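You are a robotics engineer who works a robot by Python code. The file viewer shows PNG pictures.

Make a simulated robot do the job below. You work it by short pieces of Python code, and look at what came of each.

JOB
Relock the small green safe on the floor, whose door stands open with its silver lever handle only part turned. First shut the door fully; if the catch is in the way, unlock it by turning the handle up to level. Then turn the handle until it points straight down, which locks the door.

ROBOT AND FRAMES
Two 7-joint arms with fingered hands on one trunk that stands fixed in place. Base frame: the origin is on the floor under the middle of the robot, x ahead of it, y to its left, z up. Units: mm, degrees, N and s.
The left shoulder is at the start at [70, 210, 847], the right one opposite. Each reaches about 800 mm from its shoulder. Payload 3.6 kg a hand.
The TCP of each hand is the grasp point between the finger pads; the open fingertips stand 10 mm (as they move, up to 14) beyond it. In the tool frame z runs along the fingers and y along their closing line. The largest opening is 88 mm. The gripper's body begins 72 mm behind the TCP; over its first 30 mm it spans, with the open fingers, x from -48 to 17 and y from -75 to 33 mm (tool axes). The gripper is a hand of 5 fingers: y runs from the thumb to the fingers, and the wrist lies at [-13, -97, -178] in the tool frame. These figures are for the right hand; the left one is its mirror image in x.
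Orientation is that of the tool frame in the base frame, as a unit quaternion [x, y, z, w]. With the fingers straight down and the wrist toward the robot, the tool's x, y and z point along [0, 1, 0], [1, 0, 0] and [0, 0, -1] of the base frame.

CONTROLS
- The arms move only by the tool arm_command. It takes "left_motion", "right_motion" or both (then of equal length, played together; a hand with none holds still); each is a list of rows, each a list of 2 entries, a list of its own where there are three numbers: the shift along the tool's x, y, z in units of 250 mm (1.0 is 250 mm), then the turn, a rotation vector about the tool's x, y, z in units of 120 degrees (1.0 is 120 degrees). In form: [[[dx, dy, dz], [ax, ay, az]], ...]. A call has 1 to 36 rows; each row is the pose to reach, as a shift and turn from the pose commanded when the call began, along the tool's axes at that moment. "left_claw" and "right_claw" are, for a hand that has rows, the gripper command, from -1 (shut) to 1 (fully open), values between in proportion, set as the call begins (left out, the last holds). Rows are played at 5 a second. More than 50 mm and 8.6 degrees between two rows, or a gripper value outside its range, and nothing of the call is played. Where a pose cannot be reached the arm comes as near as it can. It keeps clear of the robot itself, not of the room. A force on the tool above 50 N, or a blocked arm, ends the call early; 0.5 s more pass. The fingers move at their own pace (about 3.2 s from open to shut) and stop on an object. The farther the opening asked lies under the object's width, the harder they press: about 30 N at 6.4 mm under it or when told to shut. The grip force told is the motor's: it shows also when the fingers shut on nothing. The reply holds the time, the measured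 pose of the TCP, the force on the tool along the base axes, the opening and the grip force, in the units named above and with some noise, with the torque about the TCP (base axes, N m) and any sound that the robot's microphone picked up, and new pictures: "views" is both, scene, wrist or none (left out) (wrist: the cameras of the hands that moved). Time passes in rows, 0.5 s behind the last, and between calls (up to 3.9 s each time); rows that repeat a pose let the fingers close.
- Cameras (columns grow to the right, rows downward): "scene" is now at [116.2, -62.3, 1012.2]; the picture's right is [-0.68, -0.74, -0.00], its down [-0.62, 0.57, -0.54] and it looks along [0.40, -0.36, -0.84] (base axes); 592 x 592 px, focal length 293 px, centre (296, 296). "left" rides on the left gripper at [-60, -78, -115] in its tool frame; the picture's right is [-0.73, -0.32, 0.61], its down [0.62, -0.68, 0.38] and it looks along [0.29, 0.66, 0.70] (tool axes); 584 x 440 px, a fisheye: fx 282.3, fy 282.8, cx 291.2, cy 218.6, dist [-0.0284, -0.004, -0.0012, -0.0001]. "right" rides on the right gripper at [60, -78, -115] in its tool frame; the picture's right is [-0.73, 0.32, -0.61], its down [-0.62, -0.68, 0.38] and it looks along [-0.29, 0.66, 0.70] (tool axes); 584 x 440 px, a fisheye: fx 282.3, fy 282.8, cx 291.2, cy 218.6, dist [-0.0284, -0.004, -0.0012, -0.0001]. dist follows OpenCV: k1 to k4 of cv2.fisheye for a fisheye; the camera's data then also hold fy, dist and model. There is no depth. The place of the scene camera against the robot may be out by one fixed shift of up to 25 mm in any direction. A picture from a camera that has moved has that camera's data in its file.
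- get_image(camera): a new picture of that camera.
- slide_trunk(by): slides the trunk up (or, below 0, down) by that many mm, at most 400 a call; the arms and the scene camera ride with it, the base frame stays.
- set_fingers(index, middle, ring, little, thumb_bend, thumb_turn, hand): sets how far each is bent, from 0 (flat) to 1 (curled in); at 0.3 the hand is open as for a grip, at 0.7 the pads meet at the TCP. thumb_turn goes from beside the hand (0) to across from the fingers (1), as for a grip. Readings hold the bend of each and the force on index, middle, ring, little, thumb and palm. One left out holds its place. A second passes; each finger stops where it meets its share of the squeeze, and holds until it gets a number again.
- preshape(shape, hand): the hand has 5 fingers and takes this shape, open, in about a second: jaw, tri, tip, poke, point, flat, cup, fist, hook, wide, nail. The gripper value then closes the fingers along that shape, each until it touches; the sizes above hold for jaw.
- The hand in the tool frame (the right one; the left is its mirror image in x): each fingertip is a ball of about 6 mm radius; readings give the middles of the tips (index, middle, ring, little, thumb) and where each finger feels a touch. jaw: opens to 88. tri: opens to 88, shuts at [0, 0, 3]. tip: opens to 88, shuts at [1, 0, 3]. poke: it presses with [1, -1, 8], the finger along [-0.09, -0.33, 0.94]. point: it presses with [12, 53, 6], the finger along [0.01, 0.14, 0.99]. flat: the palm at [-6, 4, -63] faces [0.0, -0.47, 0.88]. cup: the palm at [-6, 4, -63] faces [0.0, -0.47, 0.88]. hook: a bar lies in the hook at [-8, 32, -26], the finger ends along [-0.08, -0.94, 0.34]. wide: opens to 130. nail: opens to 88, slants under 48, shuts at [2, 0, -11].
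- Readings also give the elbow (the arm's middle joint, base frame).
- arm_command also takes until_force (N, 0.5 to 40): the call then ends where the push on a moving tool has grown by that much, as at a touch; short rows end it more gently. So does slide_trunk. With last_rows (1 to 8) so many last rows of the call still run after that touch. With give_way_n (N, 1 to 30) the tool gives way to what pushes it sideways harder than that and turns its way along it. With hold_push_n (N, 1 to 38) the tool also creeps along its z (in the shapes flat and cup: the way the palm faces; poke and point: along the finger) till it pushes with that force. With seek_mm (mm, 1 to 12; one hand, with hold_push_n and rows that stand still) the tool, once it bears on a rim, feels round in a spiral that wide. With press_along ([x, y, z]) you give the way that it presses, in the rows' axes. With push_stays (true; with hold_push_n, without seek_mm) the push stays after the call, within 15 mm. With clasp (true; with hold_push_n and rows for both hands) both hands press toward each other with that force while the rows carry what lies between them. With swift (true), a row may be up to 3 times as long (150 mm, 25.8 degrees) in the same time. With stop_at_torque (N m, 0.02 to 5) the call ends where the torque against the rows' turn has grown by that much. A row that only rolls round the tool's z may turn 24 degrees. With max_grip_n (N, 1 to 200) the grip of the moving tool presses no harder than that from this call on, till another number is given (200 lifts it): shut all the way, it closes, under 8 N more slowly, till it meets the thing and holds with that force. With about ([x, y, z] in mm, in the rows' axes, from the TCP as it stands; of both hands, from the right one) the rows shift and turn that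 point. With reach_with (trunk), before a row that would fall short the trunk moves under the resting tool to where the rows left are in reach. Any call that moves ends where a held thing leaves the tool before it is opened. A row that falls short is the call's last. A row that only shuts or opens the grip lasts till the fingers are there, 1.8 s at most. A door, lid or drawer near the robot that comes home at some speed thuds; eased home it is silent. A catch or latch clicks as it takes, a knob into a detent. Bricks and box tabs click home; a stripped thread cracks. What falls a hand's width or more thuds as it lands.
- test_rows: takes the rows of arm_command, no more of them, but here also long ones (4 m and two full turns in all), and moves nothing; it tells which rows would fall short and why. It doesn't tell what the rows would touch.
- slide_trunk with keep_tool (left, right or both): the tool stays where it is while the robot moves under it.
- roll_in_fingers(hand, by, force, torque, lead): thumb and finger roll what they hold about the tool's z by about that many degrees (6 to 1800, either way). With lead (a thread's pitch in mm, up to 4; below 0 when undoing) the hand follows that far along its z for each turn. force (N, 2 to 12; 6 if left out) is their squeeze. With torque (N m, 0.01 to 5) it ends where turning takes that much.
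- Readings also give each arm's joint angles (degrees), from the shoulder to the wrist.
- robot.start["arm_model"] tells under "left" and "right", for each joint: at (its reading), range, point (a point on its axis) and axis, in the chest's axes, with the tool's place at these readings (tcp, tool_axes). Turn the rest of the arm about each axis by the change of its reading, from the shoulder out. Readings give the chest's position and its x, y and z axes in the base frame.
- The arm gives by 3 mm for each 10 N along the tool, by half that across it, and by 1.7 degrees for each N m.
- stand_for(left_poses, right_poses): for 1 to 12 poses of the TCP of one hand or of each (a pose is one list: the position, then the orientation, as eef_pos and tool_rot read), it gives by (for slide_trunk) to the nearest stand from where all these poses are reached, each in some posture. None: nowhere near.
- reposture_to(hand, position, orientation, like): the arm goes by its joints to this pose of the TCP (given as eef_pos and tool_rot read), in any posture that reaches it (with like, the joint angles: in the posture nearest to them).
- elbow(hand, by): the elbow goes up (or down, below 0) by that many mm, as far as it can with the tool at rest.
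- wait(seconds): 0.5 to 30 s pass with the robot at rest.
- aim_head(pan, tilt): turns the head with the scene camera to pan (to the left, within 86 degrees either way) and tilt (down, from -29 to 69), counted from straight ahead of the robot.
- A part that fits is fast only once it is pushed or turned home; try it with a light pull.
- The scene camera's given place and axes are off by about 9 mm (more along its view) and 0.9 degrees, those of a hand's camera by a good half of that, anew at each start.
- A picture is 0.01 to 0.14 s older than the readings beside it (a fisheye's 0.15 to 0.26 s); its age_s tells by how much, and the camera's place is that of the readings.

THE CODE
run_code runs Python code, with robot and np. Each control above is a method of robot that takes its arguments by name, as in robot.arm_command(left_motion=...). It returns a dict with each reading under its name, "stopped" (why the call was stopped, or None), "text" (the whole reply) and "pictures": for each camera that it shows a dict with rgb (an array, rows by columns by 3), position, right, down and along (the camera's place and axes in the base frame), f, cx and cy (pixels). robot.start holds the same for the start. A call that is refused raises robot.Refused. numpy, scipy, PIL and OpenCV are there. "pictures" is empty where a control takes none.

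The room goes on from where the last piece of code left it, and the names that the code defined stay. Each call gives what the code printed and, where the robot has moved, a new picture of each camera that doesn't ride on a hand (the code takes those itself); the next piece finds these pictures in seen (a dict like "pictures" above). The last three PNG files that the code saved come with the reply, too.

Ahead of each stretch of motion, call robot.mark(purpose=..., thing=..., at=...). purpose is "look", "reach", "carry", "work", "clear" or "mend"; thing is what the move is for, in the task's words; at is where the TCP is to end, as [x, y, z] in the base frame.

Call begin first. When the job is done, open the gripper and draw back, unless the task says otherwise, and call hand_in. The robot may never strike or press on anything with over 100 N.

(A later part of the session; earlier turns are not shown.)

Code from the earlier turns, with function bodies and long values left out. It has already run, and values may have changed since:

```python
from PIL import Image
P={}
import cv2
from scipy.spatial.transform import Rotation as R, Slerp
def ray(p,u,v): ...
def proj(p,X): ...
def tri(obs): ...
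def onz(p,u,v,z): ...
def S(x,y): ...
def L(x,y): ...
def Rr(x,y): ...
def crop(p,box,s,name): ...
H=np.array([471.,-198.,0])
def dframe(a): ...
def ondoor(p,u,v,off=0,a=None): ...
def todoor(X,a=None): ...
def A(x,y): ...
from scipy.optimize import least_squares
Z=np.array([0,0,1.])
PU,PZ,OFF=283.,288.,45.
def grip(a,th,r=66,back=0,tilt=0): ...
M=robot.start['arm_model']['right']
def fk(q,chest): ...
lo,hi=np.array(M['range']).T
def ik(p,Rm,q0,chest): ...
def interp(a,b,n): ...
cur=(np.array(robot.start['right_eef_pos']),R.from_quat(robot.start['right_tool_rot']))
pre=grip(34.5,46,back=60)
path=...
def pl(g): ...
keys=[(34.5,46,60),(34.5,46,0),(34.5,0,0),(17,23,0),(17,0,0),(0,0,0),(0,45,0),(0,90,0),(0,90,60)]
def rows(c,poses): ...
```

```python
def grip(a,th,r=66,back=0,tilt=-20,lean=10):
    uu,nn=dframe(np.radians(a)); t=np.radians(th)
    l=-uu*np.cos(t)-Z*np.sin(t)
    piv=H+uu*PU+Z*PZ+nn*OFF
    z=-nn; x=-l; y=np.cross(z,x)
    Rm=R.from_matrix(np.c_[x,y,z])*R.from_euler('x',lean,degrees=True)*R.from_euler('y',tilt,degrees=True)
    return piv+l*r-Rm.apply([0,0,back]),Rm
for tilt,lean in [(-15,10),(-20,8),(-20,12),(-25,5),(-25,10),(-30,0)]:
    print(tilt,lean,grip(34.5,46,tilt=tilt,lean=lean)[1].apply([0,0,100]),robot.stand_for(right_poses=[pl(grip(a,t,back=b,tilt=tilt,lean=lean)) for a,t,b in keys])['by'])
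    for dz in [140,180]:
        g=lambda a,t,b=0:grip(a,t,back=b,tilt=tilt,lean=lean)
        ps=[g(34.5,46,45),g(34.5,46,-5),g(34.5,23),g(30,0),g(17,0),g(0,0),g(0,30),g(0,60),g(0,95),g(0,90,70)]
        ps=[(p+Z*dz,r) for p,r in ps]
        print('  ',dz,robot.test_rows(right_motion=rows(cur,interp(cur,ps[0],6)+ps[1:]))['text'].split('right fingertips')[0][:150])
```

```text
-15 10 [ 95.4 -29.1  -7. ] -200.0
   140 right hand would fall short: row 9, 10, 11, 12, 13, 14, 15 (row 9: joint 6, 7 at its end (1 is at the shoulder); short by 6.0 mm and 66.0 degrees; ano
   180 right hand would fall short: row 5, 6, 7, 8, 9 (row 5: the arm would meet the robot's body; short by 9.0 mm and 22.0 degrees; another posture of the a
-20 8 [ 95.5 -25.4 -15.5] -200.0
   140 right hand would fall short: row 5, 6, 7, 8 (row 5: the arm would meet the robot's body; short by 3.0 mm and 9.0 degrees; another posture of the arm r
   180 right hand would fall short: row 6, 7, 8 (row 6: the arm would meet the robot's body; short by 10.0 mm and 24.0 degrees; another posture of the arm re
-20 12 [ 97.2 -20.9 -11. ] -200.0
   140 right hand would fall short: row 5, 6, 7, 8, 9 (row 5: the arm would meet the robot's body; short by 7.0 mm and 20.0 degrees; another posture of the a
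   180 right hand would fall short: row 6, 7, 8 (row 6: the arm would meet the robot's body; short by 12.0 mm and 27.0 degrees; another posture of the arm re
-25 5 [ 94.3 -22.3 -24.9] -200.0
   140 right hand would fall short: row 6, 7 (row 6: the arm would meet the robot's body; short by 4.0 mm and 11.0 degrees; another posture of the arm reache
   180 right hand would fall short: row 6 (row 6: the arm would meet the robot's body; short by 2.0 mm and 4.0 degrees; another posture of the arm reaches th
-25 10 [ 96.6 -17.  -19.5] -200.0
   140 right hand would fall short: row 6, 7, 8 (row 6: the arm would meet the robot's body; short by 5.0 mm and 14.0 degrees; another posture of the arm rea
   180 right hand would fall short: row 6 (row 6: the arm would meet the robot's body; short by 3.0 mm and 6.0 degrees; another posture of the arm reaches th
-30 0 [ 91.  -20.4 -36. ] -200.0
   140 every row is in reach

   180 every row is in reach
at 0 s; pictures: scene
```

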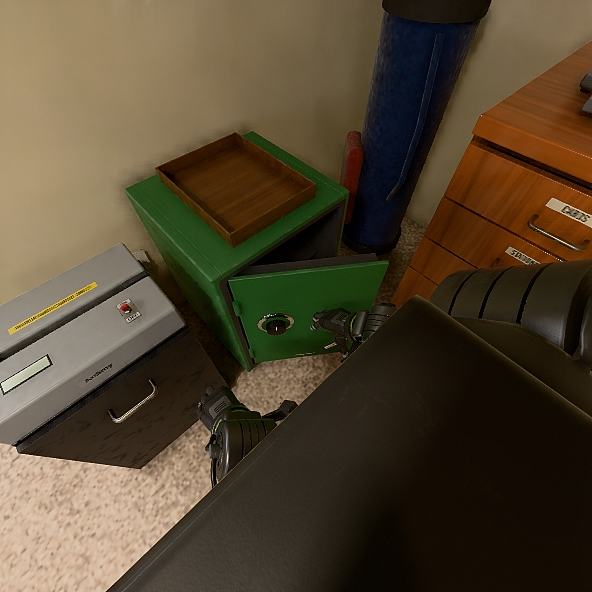

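```python
TILT=-30
def G(a,t,b=0,r=62): return grip(a,t,r=r,back=b,tilt=TILT,lean=0)
pre=G(34.5,46,50); up=(pre[0]+Z*160,pre[1])
ang=np.degrees((cur[1].inv()*up[1]).magnitude()); n=int(np.ceil(ang/8.0)); print(up[0],ang,n)
path=interp(cur,up,n)
hp=np.array([[x,y,z] for x in(-48,20) for y in(-57,62) for z in (-60,9)]+[[60,-78,-115],[-13,-97,-178]])
cl=[min(todoor(p+r.apply(h))[1] for h in hp) for p,r in path]; print(np.round(cl))
t=robot.test_rows(right_motion=rows(cur,path))['text'];print(t)
def show(r):
    print('stopped',r['stopped'])
    print('\n'.join(l for l in r['text'].split('\n') if not l.startswith(('left_','chest axes','head'))))
def pose(r): return np.array(r['right_eef_pos'],float),R.from_quat(r['right_tool_rot'])
if 'every row' in t and min(cl)>15:
    robot.mark(purpose='reach',thing='silver lever handle',at=[float(v) for v in pre[0]])
    r=robot.arm_command(right_motion=rows(cur,path),right_claw=0.25,views='both'); show(r); cmd=up
    P1=r['pictures']
    P1['right']=robot.get_image(camera='right')['pictures']['right']
    crop(P1['right'],(0,0,584,440),2,'a.png'); crop(P1['scene'],(220,230,410,400),6,'b.png')
```

```text
[ 252.5 -360.   421.4] 155.8933277905653 20
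[24. 26. 28. 31. 34. 35. 33. 31. 31. 31. 32. 34. 37. 41. 45. 49. 54. 59.
 65. 71.]
every row is in reach
right fingertips at the last pose, as now bent (base frame): [[235.0, -394.0, 390.0], [234.0, -384.0, 380.0], [230.0, -372.0, 373.0], [216.0, -357.0, 372.0], [274.0, -331.0, 456.0]]
stopped None
time_s: 5.5
right_eef_pos: [251.0, -360.3, 422.0]
right_tool_rot: [0.711, -0.417, 0.539, -0.173]
right_wrist_force: [-0.6, 0.2, 0.2]
right_torque: [0.0, 0.0, -0.03]
right_finger_gap: 56.1
right_finger_force: 0.0
right_shape: jaw
right_bend: [0.45, 0.45, 0.45, 0.45, 0.45, 0.99]
right_finger forces: [0.1, 0.1, 0.1, 0.0, 0.0, 0.0]
right_fingertips: [[5.1, 32.8, 3.0], [-9.5, 34.1, 2.7], [-23.5, 33.6, -0.1], [-35.4, 36.1, -10.1], [-0.4, -34.1, 3.2]]
right_joint angles: [-50.0, -3.1, 11.4, 129.0, -28.6, -46.1, 172.1]
right_elbow: [-145.2, -200.8, 629.3]
right joints allow a turn about the tool's z of: [90.0, -20.0]
trunk travel left (down, up): [-383.0, 557.0]
chest position: [-0.3, -0.4, 846.5]
at 6 s; pictures: scene, a.png, b.png
```

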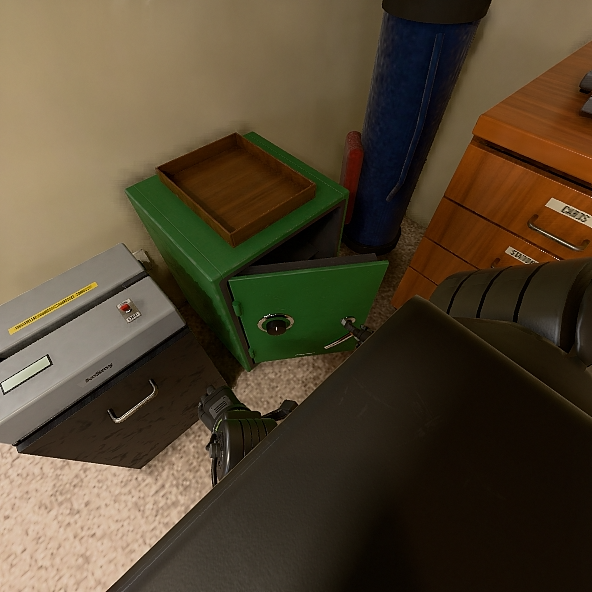

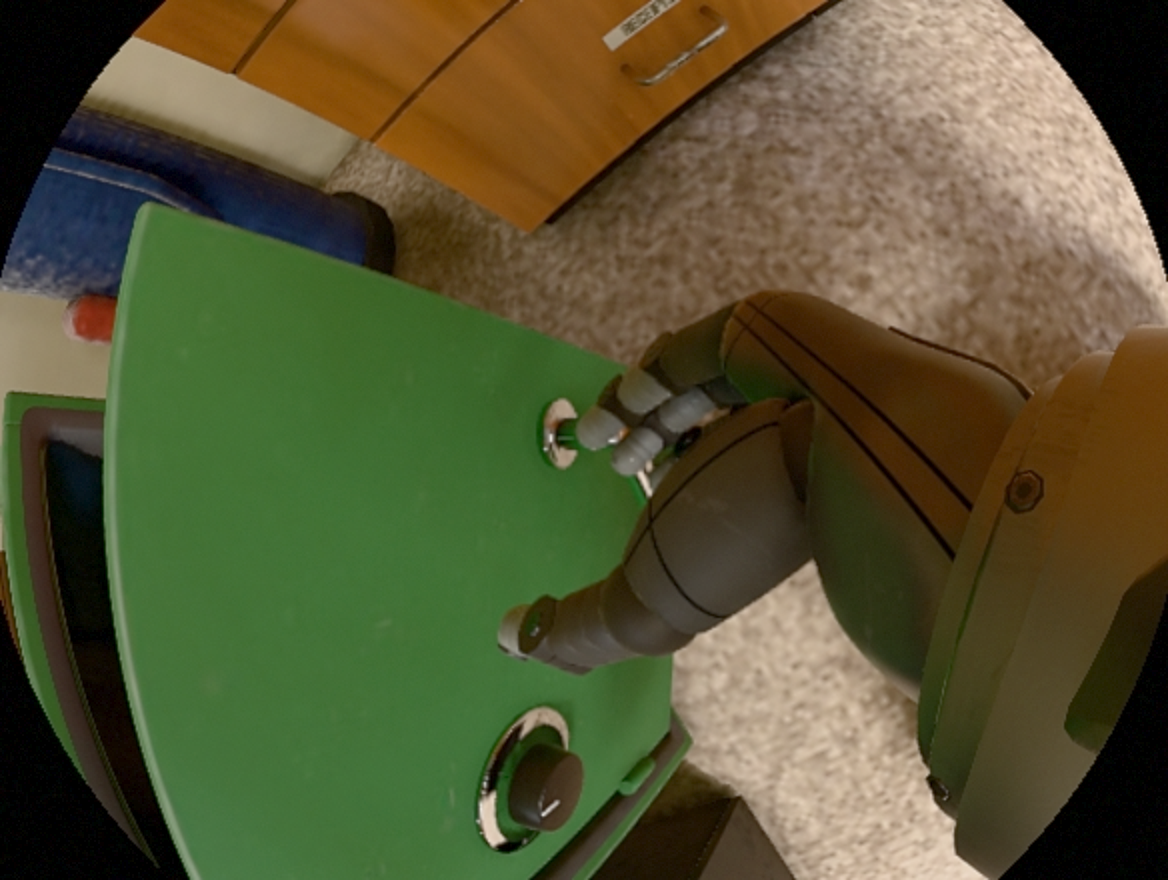

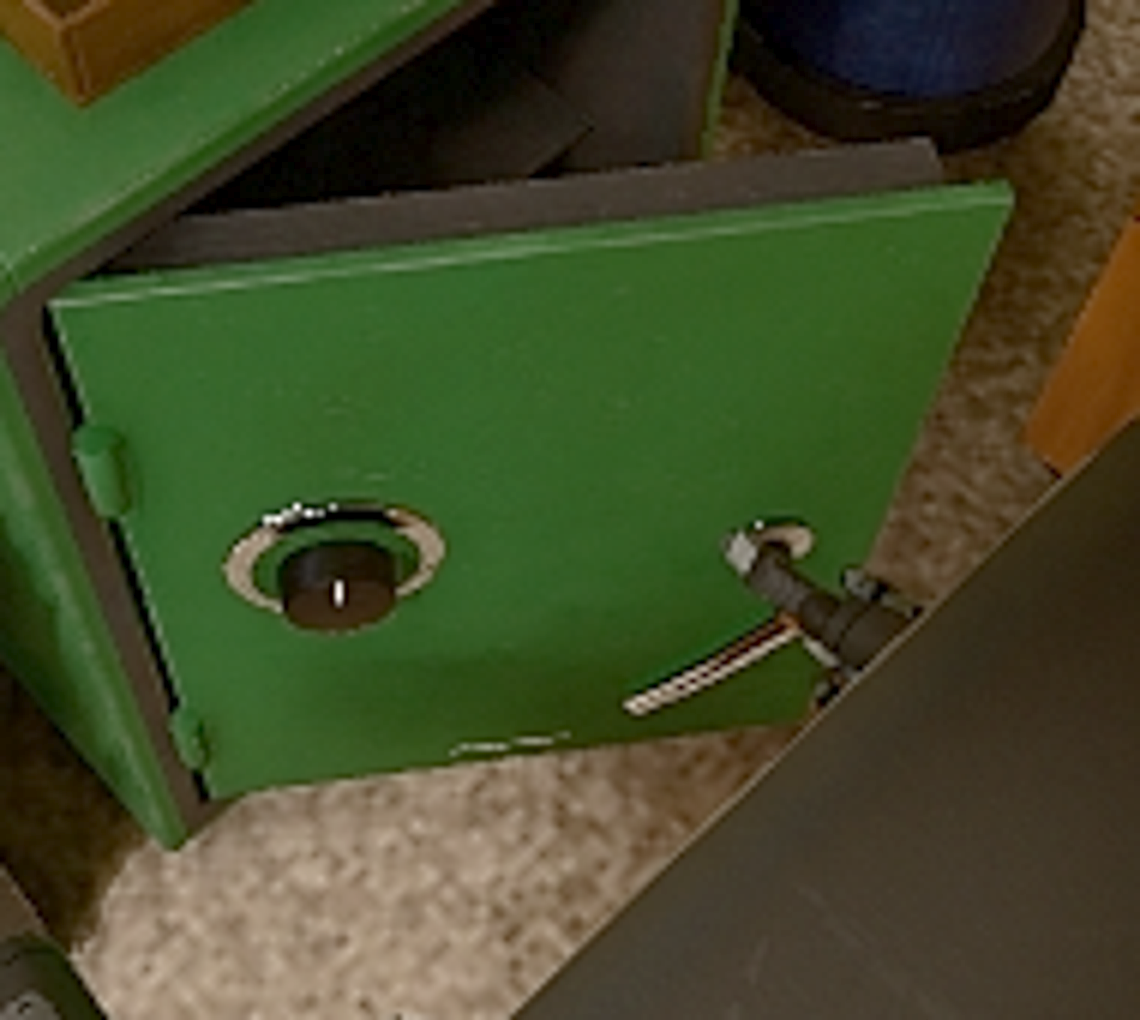

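```python
def R1(x,y): return (P1['right'],x/2-.5,y/2-.5)
def S1(x,y): return (P1['scene'],220+x/6-.5,230+y/6-.5)
for n,o in dict(dial=[Rr(511,281),R1(550,808)],dial3=[S1(339,593),L(905,182),Rr(511,281),R1(550,808)],
  TR=[S1(1012,201),R1(147,204)],rose=[A(850,520),R1(560,433),S1(775,543)],rose2=[R1(560,433),S1(775,543)],hB=[Rr(373,328),R1(637,776),L(848,342)],
  bodyTR=[S(955,330),R1(6,393)]).items():
    X,e=tri(o);print(n,X,e,todoor(X))
for q in [(147,204),(400,277),(620,364),(120,500),(190,870),(671,700)]: print('edge',ondoor(*R1(*q))[0])
for q in [(560,433),(562,398),(563,469),(544,433)]: print('rose',ondoor(*R1(*q),3)[0])
for off in (45,50,55): print(off,ondoor(*S1(630,708),off)[0],ondoor(*S1(795,627),off)[0],ondoor(*R1(644,484),off)[0])
for dz in [140,160,180]:
    ps=[G(34.5,46,-8),G(34.5,23),G(34.5,-3),G(17,0),G(0,0),G(0,30),G(0,60),G(0,95),G(0,90,70)]
    ps=[(p+Z*dz,r) for p,r in ps]
    print('  ',dz,robot.test_rows(right_motion=rows(cmd,ps))['text'].split('right fingertips')[0][:300])
```

```text
dial [ 426.5 -253.1  308.3] [6.1 6.1] [ 70.6   5.5 308.3]
dial3 [ 406.4 -254.9  323.8] [4.2 1.2 7.9 6.9] [ 83.5  21.  323.8]
TR [ 274.5 -481.9  517.1] [2.4 2.4] [345.3   1.1 517.1]
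rose [ 306.4 -441.1  274. ] [6.1 5.3 5.3] [293.6  -2.1 274. ]
rose2 [ 309.6 -449.8  255.4] [3.9 3.9] [298.9  -9.6 255.4]
hB [ 480.  -196.3  131.7] [8.5 7.  1.5] [ -6.5  -6.5 131.7]
bodyTR [ 470.2 -568.8  544.8] [4.8 4.8] [ 306.1 -209.3  544.8]
edge [348.3   0.  517.1]
edge [351.9   0.  408.5]
edge [352.2   0.  195.5]
edge [267.1   0.  514.1]
edge [148.    0.  517.2]
edge [54.7  0.  63.2]
rose [298.   3. 285.]
rose [317.7   3.  283.1]
rose [278.3   3.  281.3]
rose [297.   3. 302.]
45 [220.4  45.  196.1] [292.5  45.  267.8] [270.3  45.  265.2]
50 [218.4  50.  208.6] [289.4  50.  279.3] [270.6  50.  278.2]
55 [216.4  55.  221.2] [286.3  55.  290.8] [271.   55.  291.1]
   140 every row is in reach

   160 every row is in reach

   180 every row is in reach
at 6 s; pictures: scene
```

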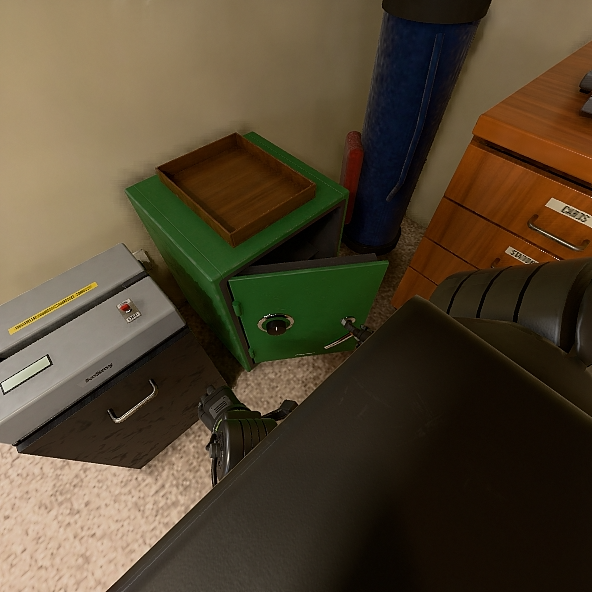

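```python
r=robot.slide_trunk(by=-160); show(r); cmd=(cmd[0]-Z*160,cmd[1])
P2={c:robot.get_image(camera=c)['pictures'][c] for c in ['scene','left','right']}
crop(P2['right'],(0,0,584,440),2,'a.png'); crop(P2['left'],(0,0,584,440),2,'b.png'); crop(P2['right'],(180,130,380,330),6,'c.png')
```

```text
stopped None
time_s: 7.8
right_eef_pos: [252.8, -359.6, 261.5]
right_tool_rot: [0.712, -0.416, 0.538, -0.173]
right_wrist_force: [0.3, 0.1, -0.5]
right_torque: [-0.03, 0.02, 0.01]
right_finger_gap: 56.1
right_finger_force: 0.1
right_shape: jaw
right_bend: [0.45, 0.45, 0.45, 0.45, 0.45, 0.99]
right_finger forces: [0.0, 0.0, 0.0, 0.0, 0.0, 0.1]
right_fingertips: [[5.1, 32.8, 3.0], [-9.5, 34.1, 2.7], [-23.5, 33.6, -0.1], [-35.4, 36.1, -10.1], [-0.4, -34.1, 3.2]]
right_joint angles: [-50.1, -2.7, 11.2, 129.2, -28.6, -46.5, 172.3]
right_elbow: [-144.7, -202.0, 467.4]
trunk travel left (down, up): [-223.0, 717.0]
chest position: [0.9, 0.1, 686.7]
at 8 s; pictures: scene, a.png, b.png, c.png
```

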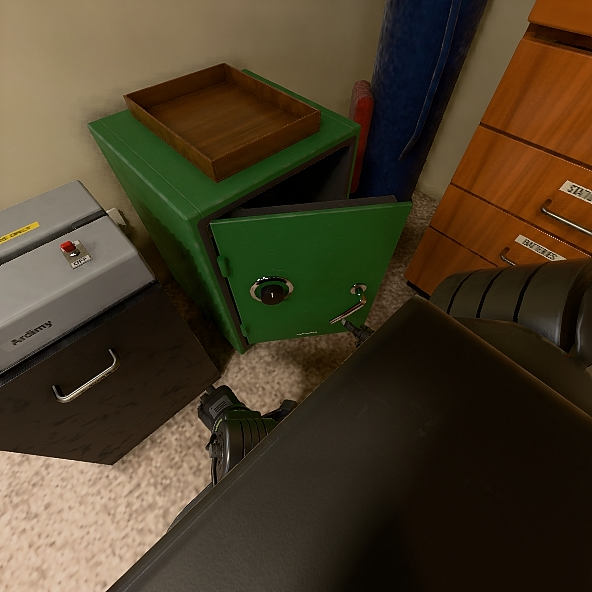

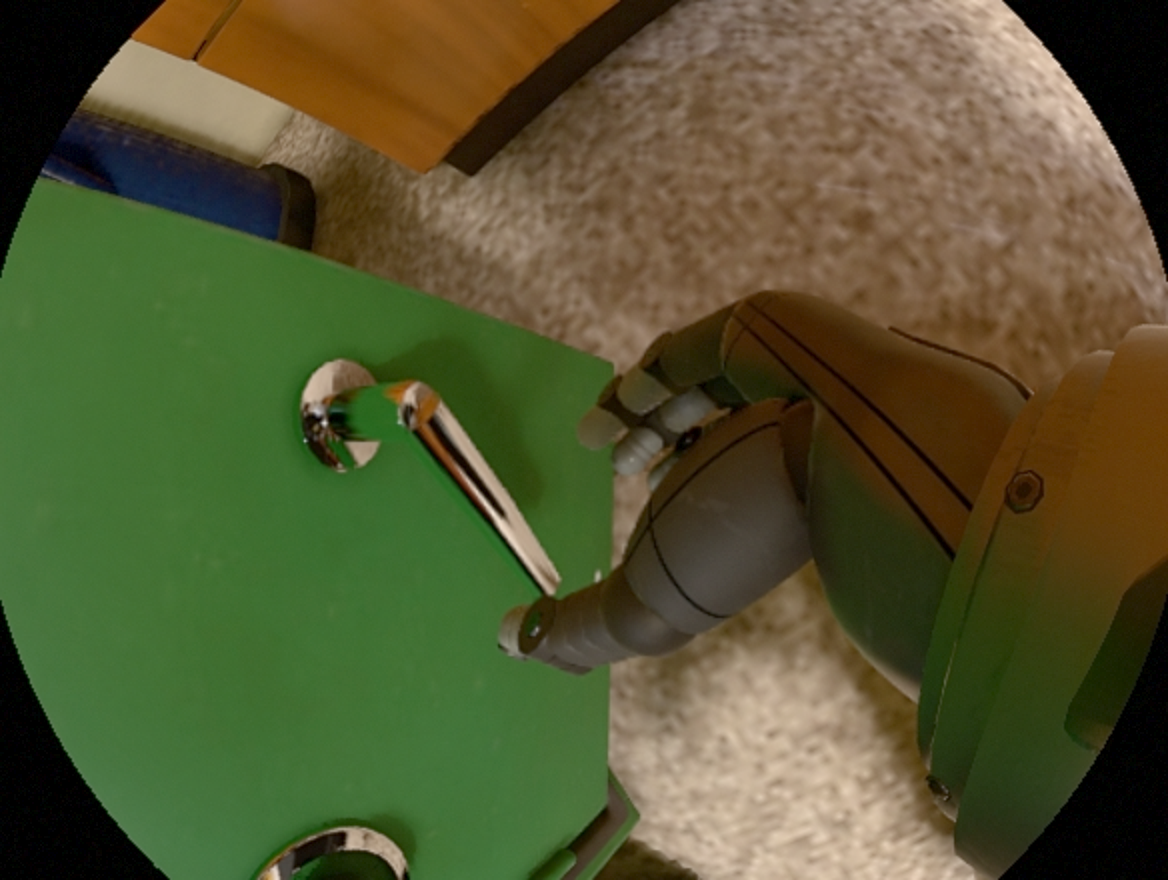

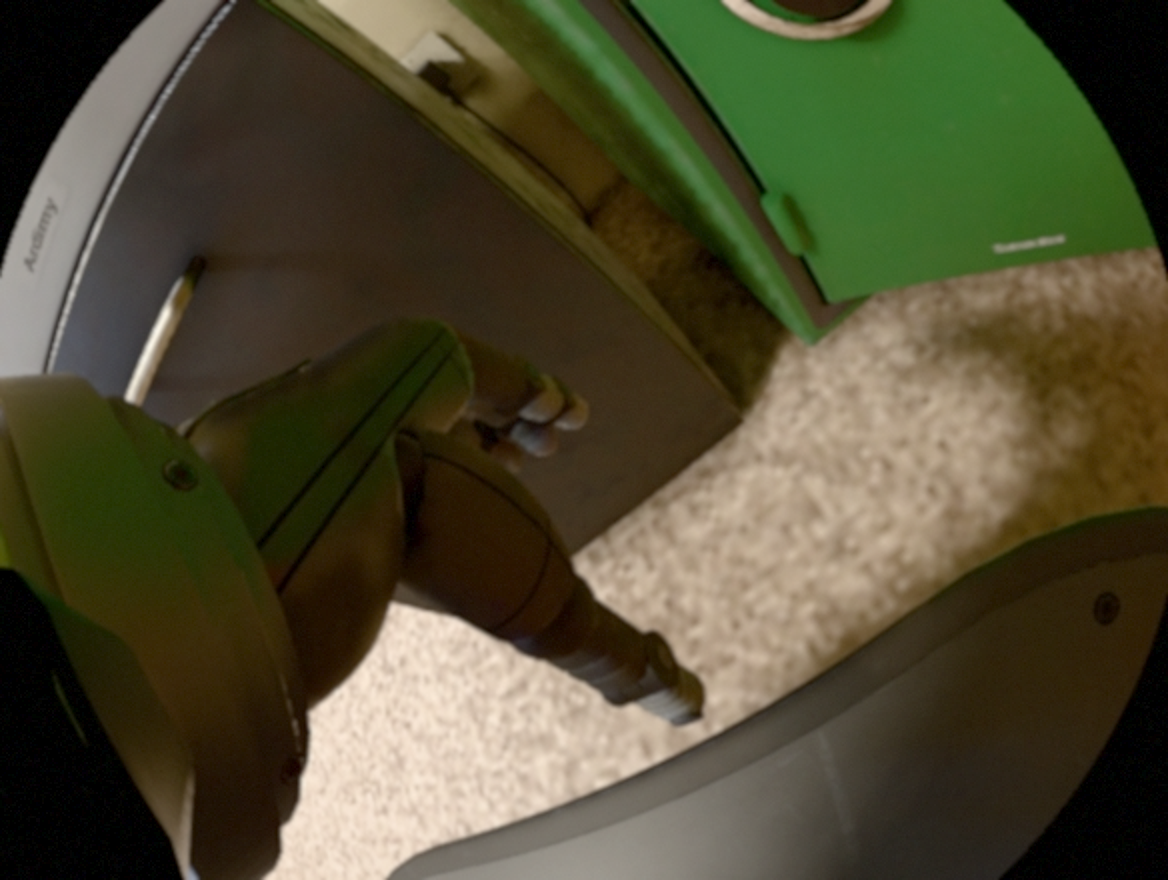

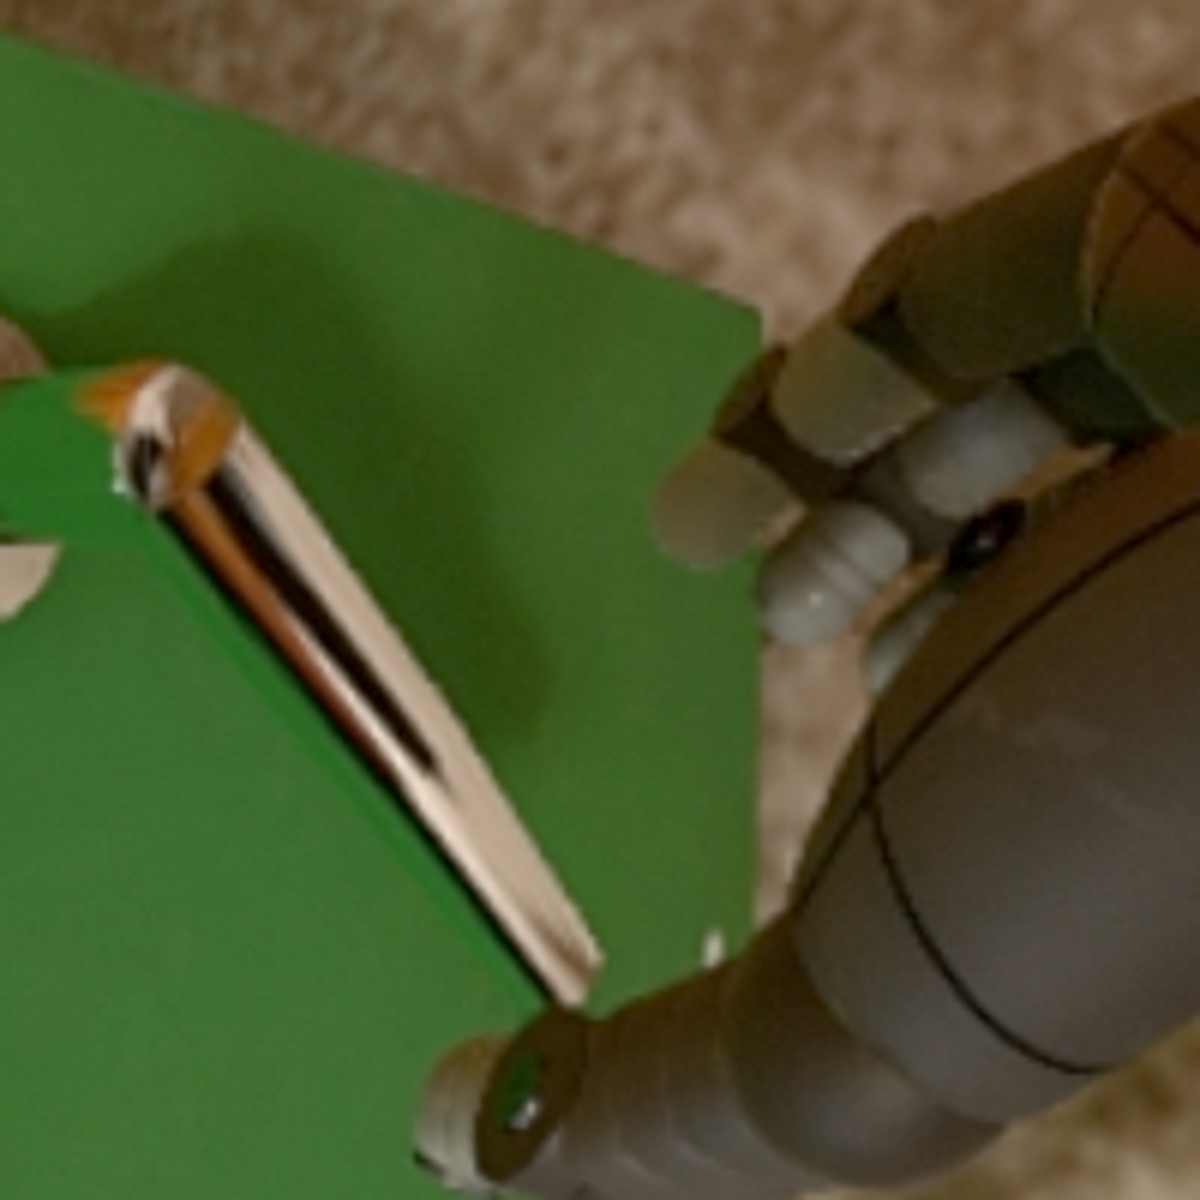

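```python
crop(P2['scene'],(180,110,420,360),5,'a.png'); crop(P2['scene'],(315,270,385,340),14,'b.png'); crop(P2['right'],(135,165,245,255),10,'c.png')
```

```text
at 8 s; pictures: a.png, b.png, c.png
```

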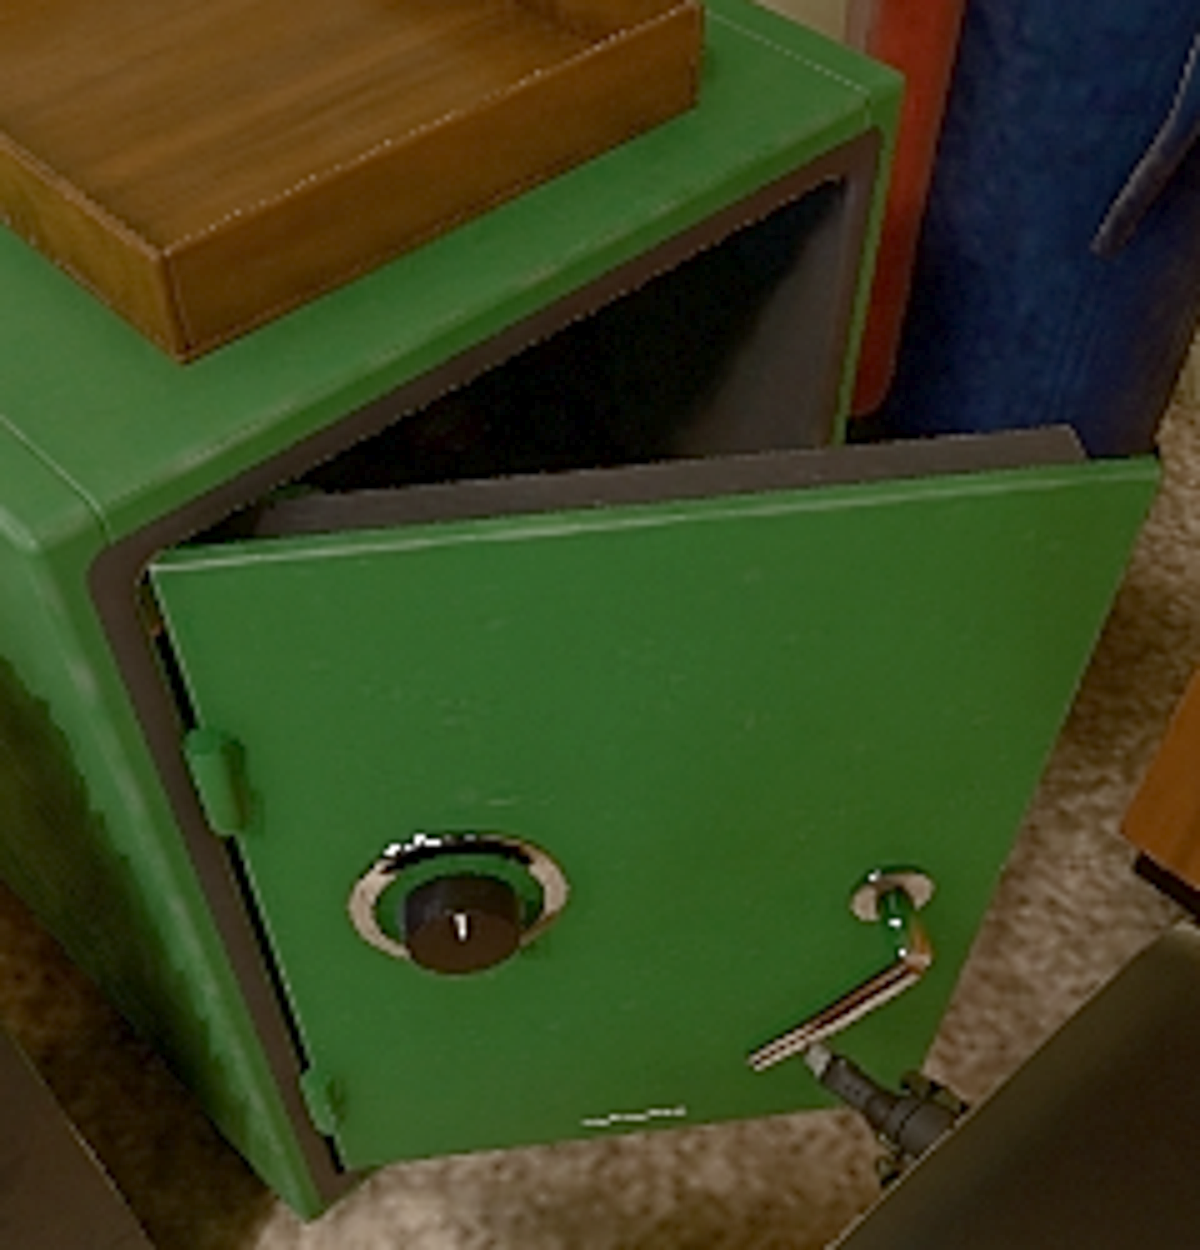

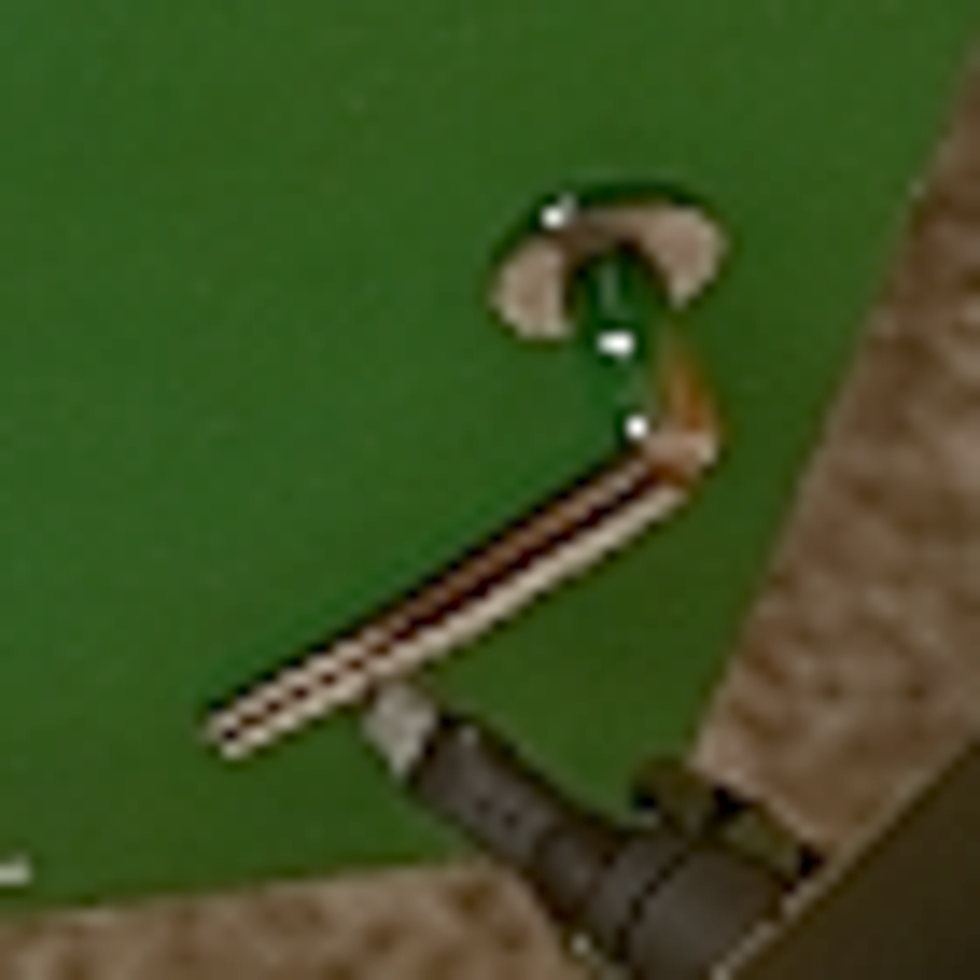

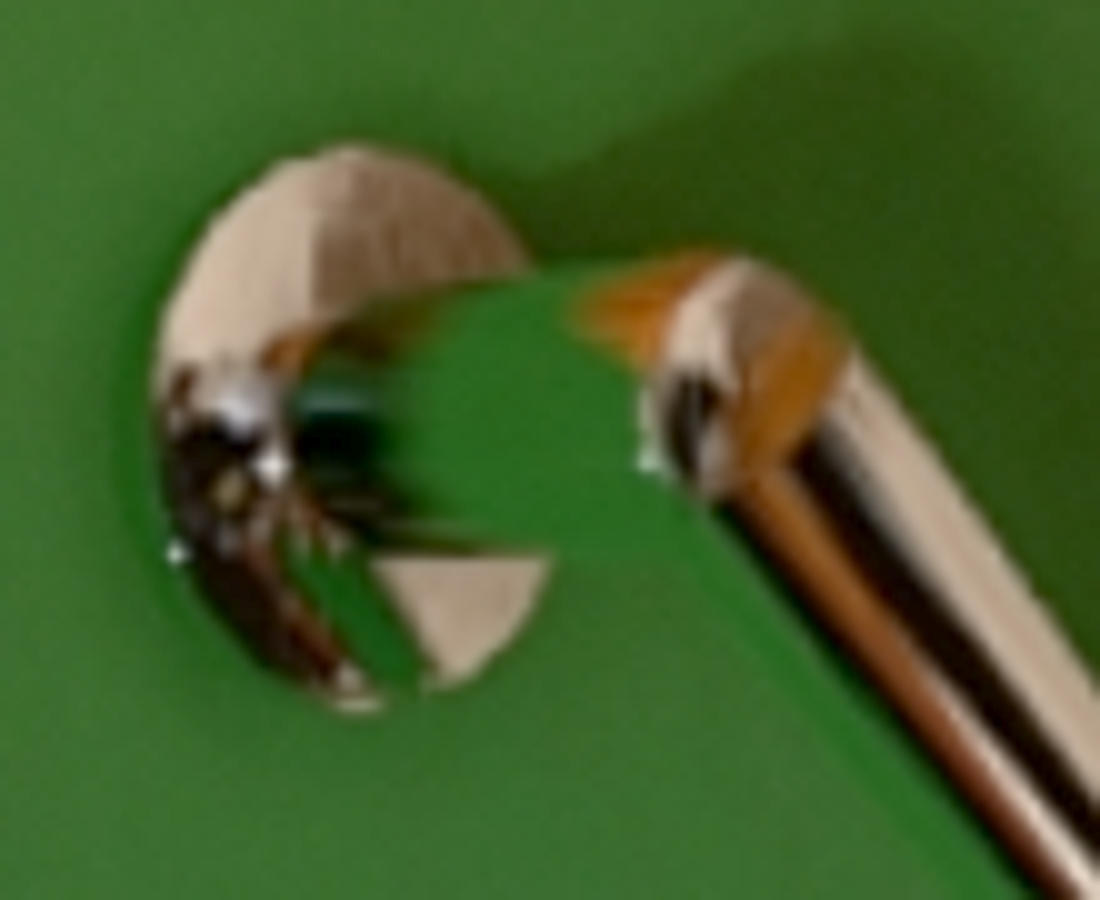

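```python
def S2(x,y): return (P2['scene'],180+x/5-.5,110+y/5-.5)
def S2b(x,y): return (P2['scene'],315+x/14-.5,270+y/14-.5)
def R2(x,y): return (P2['right'],x/2-.5,y/2-.5)
def R2c(x,y): return (P2['right'],180+x/6-.5,130+y/6-.5)
def R2d(x,y): return (P2['right'],135+x/10-.5,165+y/10-.5)
def L2(x,y): return (P2['left'],x/2-.5,y/2-.5)
for D in (P,P1,P2):
    for c in D: D[c]['name']=c
init=dict(hx=471,hy=-198,a=34.5,W=342,zt=518,zb=58,pu=291,pz=286,hub=54,off=46,Ln=105,th=44,du=83,dn=27,dz=328,ku=-1,kn=4,k1=415,k2=158,
          blx=470,bly=-164,blz=30,tlx=470,tly=-165,tz=545,trx=470,try_=-570)
names=list(init)
def model(v):
    uu,nn=dframe(np.radians(v['a']));h=np.array([v['hx'],v['hy'],0]);D=lambda u,n,z:h+uu*u+nn*n+Z*z;t=np.radians(v['th'])
    return dict(TL=D(0,0,v['zt']),TR=D(v['W'],0,v['zt']),BL=D(0,0,v['zb']),BR=D(v['W'],0,v['zb']),rose=D(v['pu'],4,v['pz']),hub=D(v['pu'],v['hub'],v['pz']),
      piv=D(v['pu'],v['off'],v['pz']),tip=D(v['pu']-v['Ln']*np.cos(t),v['off'],v['pz']-v['Ln']*np.sin(t)),dial=D(v['du'],v['dn'],v['dz']),
      k1=D(v['ku'],v['kn'],v['k1']),k2=D(v['ku'],v['kn'],v['k2']),bl=np.array([v['blx'],v['bly'],v['blz']]),tl=np.array([v['tlx'],v['tly'],v['tz']]),tr=np.array([v['trx'],v['try_'],v['tz']]))
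obs=dict(TL=[S1(52,304),S2(153,569)],TR=[S1(1012,201),S2(1160,475),R1(147,204)],BL=[S1(212,800),S2(346,1170),L(870,388),L2(829,302),Rr(347,386),R2(608,806)],
 BR=[Rr(494,731),R2c(760,308)],rose=[R1(560,433),R2d(360,425),S2b(608,270)],hub=[R2d(755,375),S2b(675,455),A(635,630)],
 tip=[R2c(555,985),S2b(217,730),S1(627,704),A(137,237),(P['left'],500+402/8-.5,80+548/8-.5)],dial=[S1(339,593),S2(461,926),L(905,182),Rr(511,281),R1(550,808)],
 k1=[S1(103,470),S2(216,782),L(700,92),Rr(573,55)],k2=[S1(189,738),S2(320,1101),L(848,342),L2(786,222),Rr(373,328),R1(637,776)],
 bl=[S1(175,850),S2(311,1221),L(853,420),L2(813,345),Rr(316,377),R1(692,742),R2(639,816)],tl=[S(405,685),S2(35,548)],tr=[S(955,328),S2(902,80),R1(6,393)])
lines=[('piv','tip',R2d(1015,790)),('piv','tip',S2b(600,507)),('piv','tip',A(300,385)),('TR','BR',Rr(700,738)),('TR','BR',Rr(900,717)),('TR','BR',R1(400,277)),('TR','BR',R1(620,364)),('TR','BR',R2(100,196)),('TR','BR',R2(400,286)),
 ('TL','TR',Rr(820,8)),('TL','TR',Rr(1000,250)),('TL','TR',R1(114,500)),('TL','TR',R1(186,870)),('BL','BR',R1(671,700)),('BL','BR',R2(610,700)),('BL','BR',L2(1140,250))]
tp=pose(r); fixed=[(tp[0]+tp[1].apply([5.1,32.8,3]),R2c(705,512)),(tp[0]+tp[1].apply([-9.5,34.1,2.7]),R2c(808,598)),(tp[0]+tp[1].apply([-.4,-34.1,3.2]),S2b(392,712))]
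def corr(p,e):
    B=np.c_[p['right'],p['down'],p['along']];q=dict(p);q['position']=p['position']+B@e[:3]
    B=B@R.from_rotvec(np.radians(e[3:])).as_matrix();q['right'],q['down'],q['along']=B.T;return q
def unpack(x):
    n=len(names);return dict(zip(names,x[:n])),dict(scene=x[n:n+6],left=x[n+6:n+12],right=x[n+12:n+18])
def res(x):
    v,E=unpack(x);m=model(v);o=[]
    for k,l in obs.items():
        for p,a,b in l:o+=list(proj(corr(p,E[p['name']]),m[k])-[a,b])
    for k1,k2,(p,a,b) in lines:
        c,d=ray(corr(p,E[p['name']]),a,b);nn=np.cross(m[k1]-c,m[k2]-c);o.append(283*d@nn/np.linalg.norm(nn))
    for X,(p,a,b) in fixed:o+=list((proj(corr(p,E[p['name']]),X)-[a,b])/3)
    o+=list(E['scene']/[10,10,12,.7,.7,.7])+list(E['left']/[4,4,4,.4,.4,.4])+list(E['right']/[4,4,4,.4,.4,.4])
    return np.array(o)
s=least_squares(res,np.r_[list(init.values()),np.zeros(18)],loss='soft_l1')
v,E=unpack(s.x);sd=np.sqrt(np.diag(np.linalg.inv(s.jac.T@s.jac)))
print({k:(round(v[k],1),round(sd[i],1)) for i,k in enumerate(names)});print(E);print(s.fun.round(1));m=model(v);print(m)
```

```text
{'hx': (np.float64(487.0), np.float64(3.0)), 'hy': (np.float64(-197.7), np.float64(1.5)), 'a': (np.float64(35.0), np.float64(0.3)), 'W': (np.float64(356.7), np.float64(2.7)), 'zt': (np.float64(513.2), np.float64(2.7)), 'zb': (np.float64(24.8), np.float64(4.3)), 'pu': (np.float64(300.7), np.float64(2.3)), 'pz': (np.float64(266.4), np.float64(3.1)), 'hub': (np.float64(44.5), np.float64(1.3)), 'off': (np.float64(44.2), np.float64(1.6)), 'Ln': (np.float64(104.7), np.float64(2.4)), 'th': (np.float64(47.1), np.float64(1.0)), 'du': (np.float64(89.5), np.float64(1.7)), 'dn': (np.float64(27.6), np.float64(2.1)), 'dz': (np.float64(319.0), np.float64(3.4)), 'ku': (np.float64(-0.1), np.float64(1.5)), 'kn': (np.float64(5.3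), np.float64(2.1)), 'k1': (np.float64(406.7), np.float64(2.9)), 'k2': (np.float64(128.8), np.float64(4.3)), 'blx': (np.float64(487.8), np.float64(3.9)), 'bly': (np.float64(-165.3), np.float64(1.6)), 'blz': (np.float64(-5.2), np.float64(5.9)), 'tlx': (np.float64(485.5), np.float64(3.8)), 'tly': (np.float64(-162.7), np.float64(2.4)), 'tz': (np.float64(545.2), np.float64(3.1)), 'trx': (np.float64(485.9), np.float64(4.6)), 'try_': (np.float64(-580.3), np.float64(4.3))}
{'scene': array([ -5.8,   6.4, -12.6,   0.9,   0.1,   0.2]), 'left': array([-3.7, -0.2, -1.5, -0.2, -0. ,  0.1]), 'right': array([ 0.8,  5. ,  1.6, -0.4, -0.3,  0.2])}
[-0.1 -0.  -0.3  0.3 -0.  -0.4  0.2 -0.  -0.2 -0.  -0.  -0.3  0.   0.1
  0.1  0.7  0.6  0.  -0.4 -0.9 -1.7 -0.9 -0.9 -0.4 -0.1  0.   1.3  0.6
 -0.2 -1.8 -0.3  0.1 -0.5  0.4 -0.8  0.6 -0.3  0.6 -0.1  0.4 -0.4 -0.1
  0.6 -0.1 -0.1  0.6  0.2  0.5 -0.1 -0.3  0.1 -0.  -0.5 -0.4  0.1  0.5
  0.7  0.2 -0.2  0.1  0.1  0.1  0.2 -0.5  0.1  0.2  0.1 -0.1  0.2  0.1
 -0.4 -0.  -0.2  0.6  0.7 -0.2  0.6  0.3 -0.1  0.1 -0.1  0.2  0.2  0.
 -0.4 -0.1 -0.1  0.3  0.8  0.2 -1.  -0.3  0.3 -0.1 -0.2  0.1  0.6 -0.6
  0.5  0.2  0.2  0.6  0.2 -0.4 -0.8 -0.4 -0.2 -2.9 -0.5  1.8  1.1 -1.9
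  0.4  1.4 -3.4 -1.1  1.   0.5  0.6  0.6  0.8  0.1  0.3  0.3 -0.6  0.6
 -1.1  1.4  0.1  0.2 -0.9 -0.1 -0.4 -0.5 -0.1  0.1  0.2  1.3  0.4 -1.
 -0.7  0.5]
{'TL': array([ 487. , -197.7,  513.2]), 'TR': array([ 282.7, -490. ,  513.2]), 'BL': array([ 487. , -197.7,   24.8]), 'BR': array([ 282.7, -490. ,   24.8]), 'rose': array([ 311.4, -441.9,  266.4]), 'hub': array([ 278.2, -418.7,  266.4]), 'piv': array([ 278.5, -418.8,  266.4]), 'tip': array([ 319.3, -360.4,  189.7]), 'dial': array([ 413.1, -255.2,  319. ]), 'k1': array([ 482.7, -194.6,  406.7]), 'k2': array([ 482.7, -194.6,  128.8]), 'bl': array([ 487.8, -165.3,   -5.2]), 'tl': array([ 485.5, -162.7,  545.2]), 'tr': array([ 485.9, -580.3,  545.2])}
at 8 s; pictures: none, as the robot has not moved
```

```python
fixed_all=fixed
for fx in (fixed_all,[]):
    fixed=fx
    s=least_squares(lambda x:np.r_[res(x),(unpack(x)[0]['blz']-2)/2.5],s.x,loss='soft_l1')
    v,E=unpack(s.x);m=model(v)
    print({k:round(float(v[k]),1) for k in names});print(E);print(m['piv'],m['tip'],m['k1'],s.cost)
pc=corr(P2['right'],E['right'])
im=cv2.resize(P2['right']['rgb'][150:350,130:380],None,fx=5,fy=5,interpolation=cv2.INTER_CUBIC)
def dr(X,rad,col):
    q=(proj(pc,X)+.5-[130,150])*5; cv2.circle(im,tuple(int(t) for t in q),int(5*283*rad/np.linalg.norm(X-pc['position'])),col,1)
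for t in np.linspace(0,1,6): dr(m['piv']*(1-t)+m['tip']*t,7,(255,0,0))
dr(m['rose'],2,(0,255,255));dr(m['hub'],2,(0,255,255))
for f in r['right_fingertips']: dr(tp[0]+tp[1].apply(f),6,(255,255,0))
Image.fromarray(im).save('a.png')
```

```text
{'hx': 485.4, 'hy': -197.8, 'a': 35.0, 'W': 355.5, 'zt': 514.4, 'zb': 27.2, 'pu': 299.7, 'pz': 268.1, 'hub': 44.3, 'off': 44.1, 'Ln': 104.3, 'th': 47.1, 'du': 89.2, 'dn': 27.7, 'dz': 321.0, 'ku': -0.1, 'kn': 5.5, 'k1': 408.3, 'k2': 131.3, 'blx': 484.3, 'bly': -165.6, 'blz': 0.8, 'tlx': 484.1, 'tly': -162.9, 'tz': 546.2, 'trx': 484.2, 'try_': -579.2}
{'scene': array([ -5.8,   6.1, -12.6,   0.9,   0.2,   0.2]), 'left': array([-4. , -0.5, -2.3, -0.2,  0. ,  0.1]), 'right': array([ 0.9,  4.7,  0.1, -0.4, -0.2,  0.2])}
[ 277.3 -418.1  268.1] [ 318.1 -359.9  191.7] [ 480.9 -194.6  408.3] 24.085483432664724
{'hx': 485.7, 'hy': -197.9, 'a': 35.0, 'W': 355.7, 'zt': 514.0, 'zb': 26.6, 'pu': 299.9, 'pz': 267.7, 'hub': 44.4, 'off': 44.1, 'Ln': 104.5, 'th': 47.1, 'du': 89.1, 'dn': 27.7, 'dz': 320.4, 'ku': -0.1, 'kn': 5.6, 'k1': 407.8, 'k2': 130.8, 'blx': 484.3, 'bly': -165.8, 'blz': 0.6, 'tlx': 484.5, 'tly': -163.0, 'tz': 545.7, 'trx': 484.9, 'try_': -579.7}
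{'scene': array([ -5.7,   6.1, -12.3,   0.9,   0.1,   0.1]), 'left': array([-3.8, -0.5, -1.9, -0.2,  0. ,  0.1]), 'right': array([ 0.5,  4.5,  0.6, -0.5, -0.2,  0.2])}
[ 277.7 -418.4  267.7] [ 318.5 -360.2  191.1] [ 481.1 -194.6  407.8] 23.368921895724128
at 8 s; pictures: a.png
```

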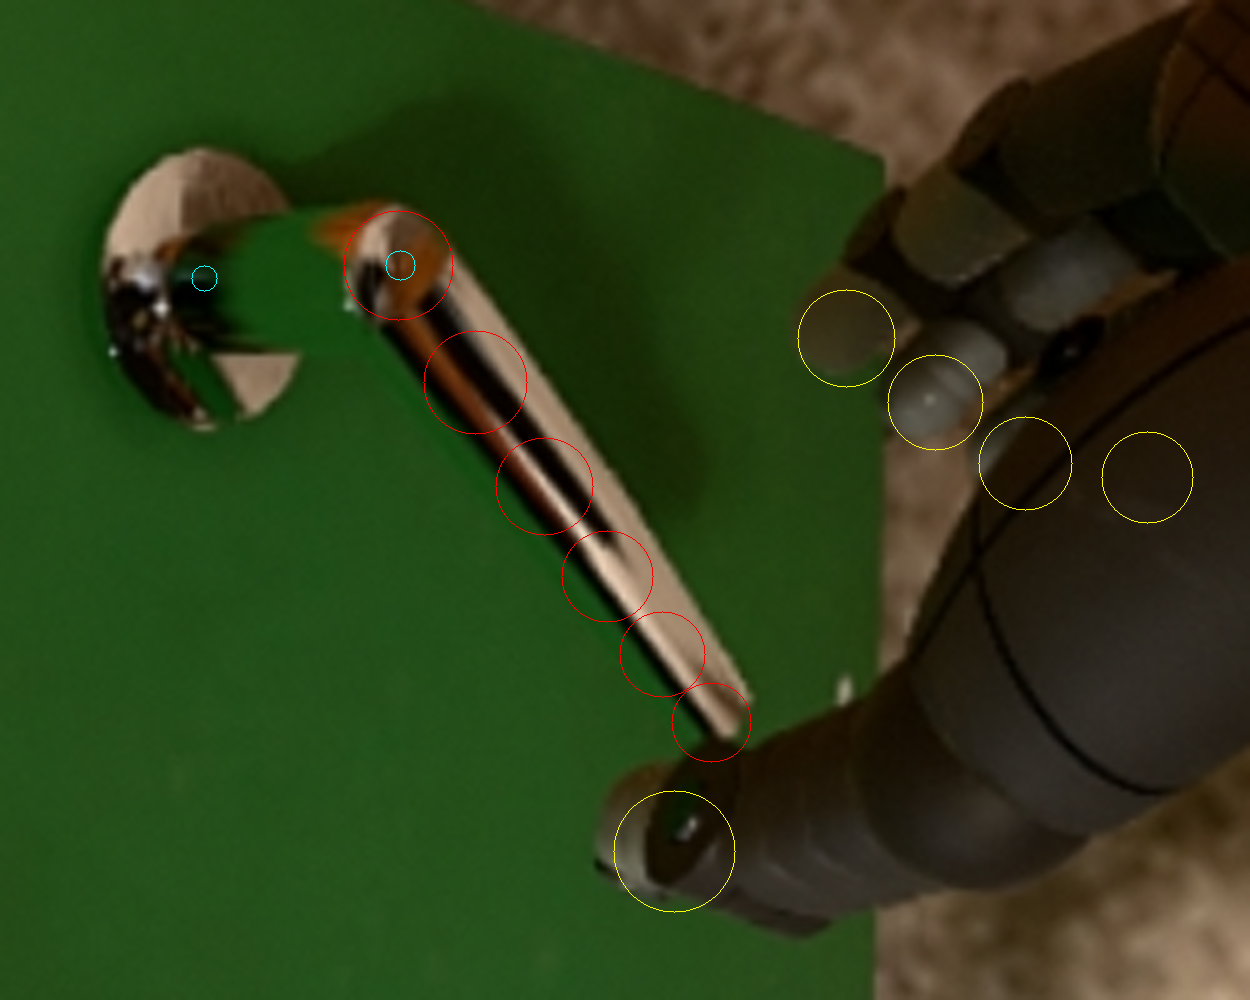

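```python
H=np.array([481.,-194.6,0]);PU,PZ,OFF=299.8,267.8,38.; A0,T0=35.,47.
cmd=(cmd[0],cmd[1])
g0=G(A0,T0,-3); c1=G(A0,T0,40)
sl=Slerp([0,1],R.concatenate([cmd[1],g0[1]]))
appr=[((1-s_)**3*cmd[0]+3*s_*(1-s_)**2*G(A0,T0,50)[0]+3*s_**2*(1-s_)*G(A0,T0,25)[0]+s_**3*g0[0],sl(min(1,s_*1.5))) for s_ in np.linspace(0,1,8)[1:]]
ps=appr+[G(A0,23,-3),G(A0,-3,-3),G(17,0,-3),G(-1,0,-3),G(-1,30,-3),G(-1,60,-3),G(-1,96,-3),G(0,90,70)]
t=robot.test_rows(right_motion=rows(cmd,ps))['text'];print(t)
if 'every row' in t:
    robot.mark(purpose='reach',thing='silver lever handle',at=[float(x) for x in g0[0]])
    r=robot.arm_command(right_motion=rows(cmd,appr),right_claw=0.1); show(r); cmd=g0; print(g0[0])
    P3={'right':robot.get_image(camera='right')['pictures']['right']}
    crop(P3['right'],(130,130,410,370),4,'a.png')
```

```text
every row is in reach
right fingertips at the last pose, as now bent (base frame): [[387.0, -527.0, 244.0], [380.0, -528.0, 232.0], [371.0, -528.0, 222.0], [356.0, -531.0, 216.0], [385.0, -460.0, 240.0]]
stopped None
time_s: 9.8
right_eef_pos: [305.6, -383.7, 221.7]
right_tool_rot: [0.714, -0.416, 0.538, -0.164]
right_wrist_force: [-0.8, 0.3, 0.7]
right_torque: [0.02, 0.05, 0.01]
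right_finger_gap: 48.6
right_finger_force: 0.1
right_shape: jaw
right_bend: [0.48, 0.48, 0.48, 0.48, 0.47, 1.0]
right_finger forces: [0.0, 0.1, 0.1, 0.0, 0.0, 0.0]
right_fingertips: [[4.7, 30.4, 3.3], [-8.9, 30.0, 2.9], [-23.5, 31.0, 0.4], [-36.1, 31.8, -10.3], [-0.1, -31.4, 3.5]]
right_joint angles: [-37.1, 0.4, 12.7, 116.5, -27.7, -47.3, 171.2]
right_elbow: [-94.4, -219.4, 426.4]
right joints allow a turn about the tool's z of: [100.0, -20.0]
trunk travel left (down, up): [-223.0, 717.0]
chest position: [1.0, 0.1, 686.7]
[ 304.9 -384.4  221.4]
at 10 s; pictures: scene, a.png
```

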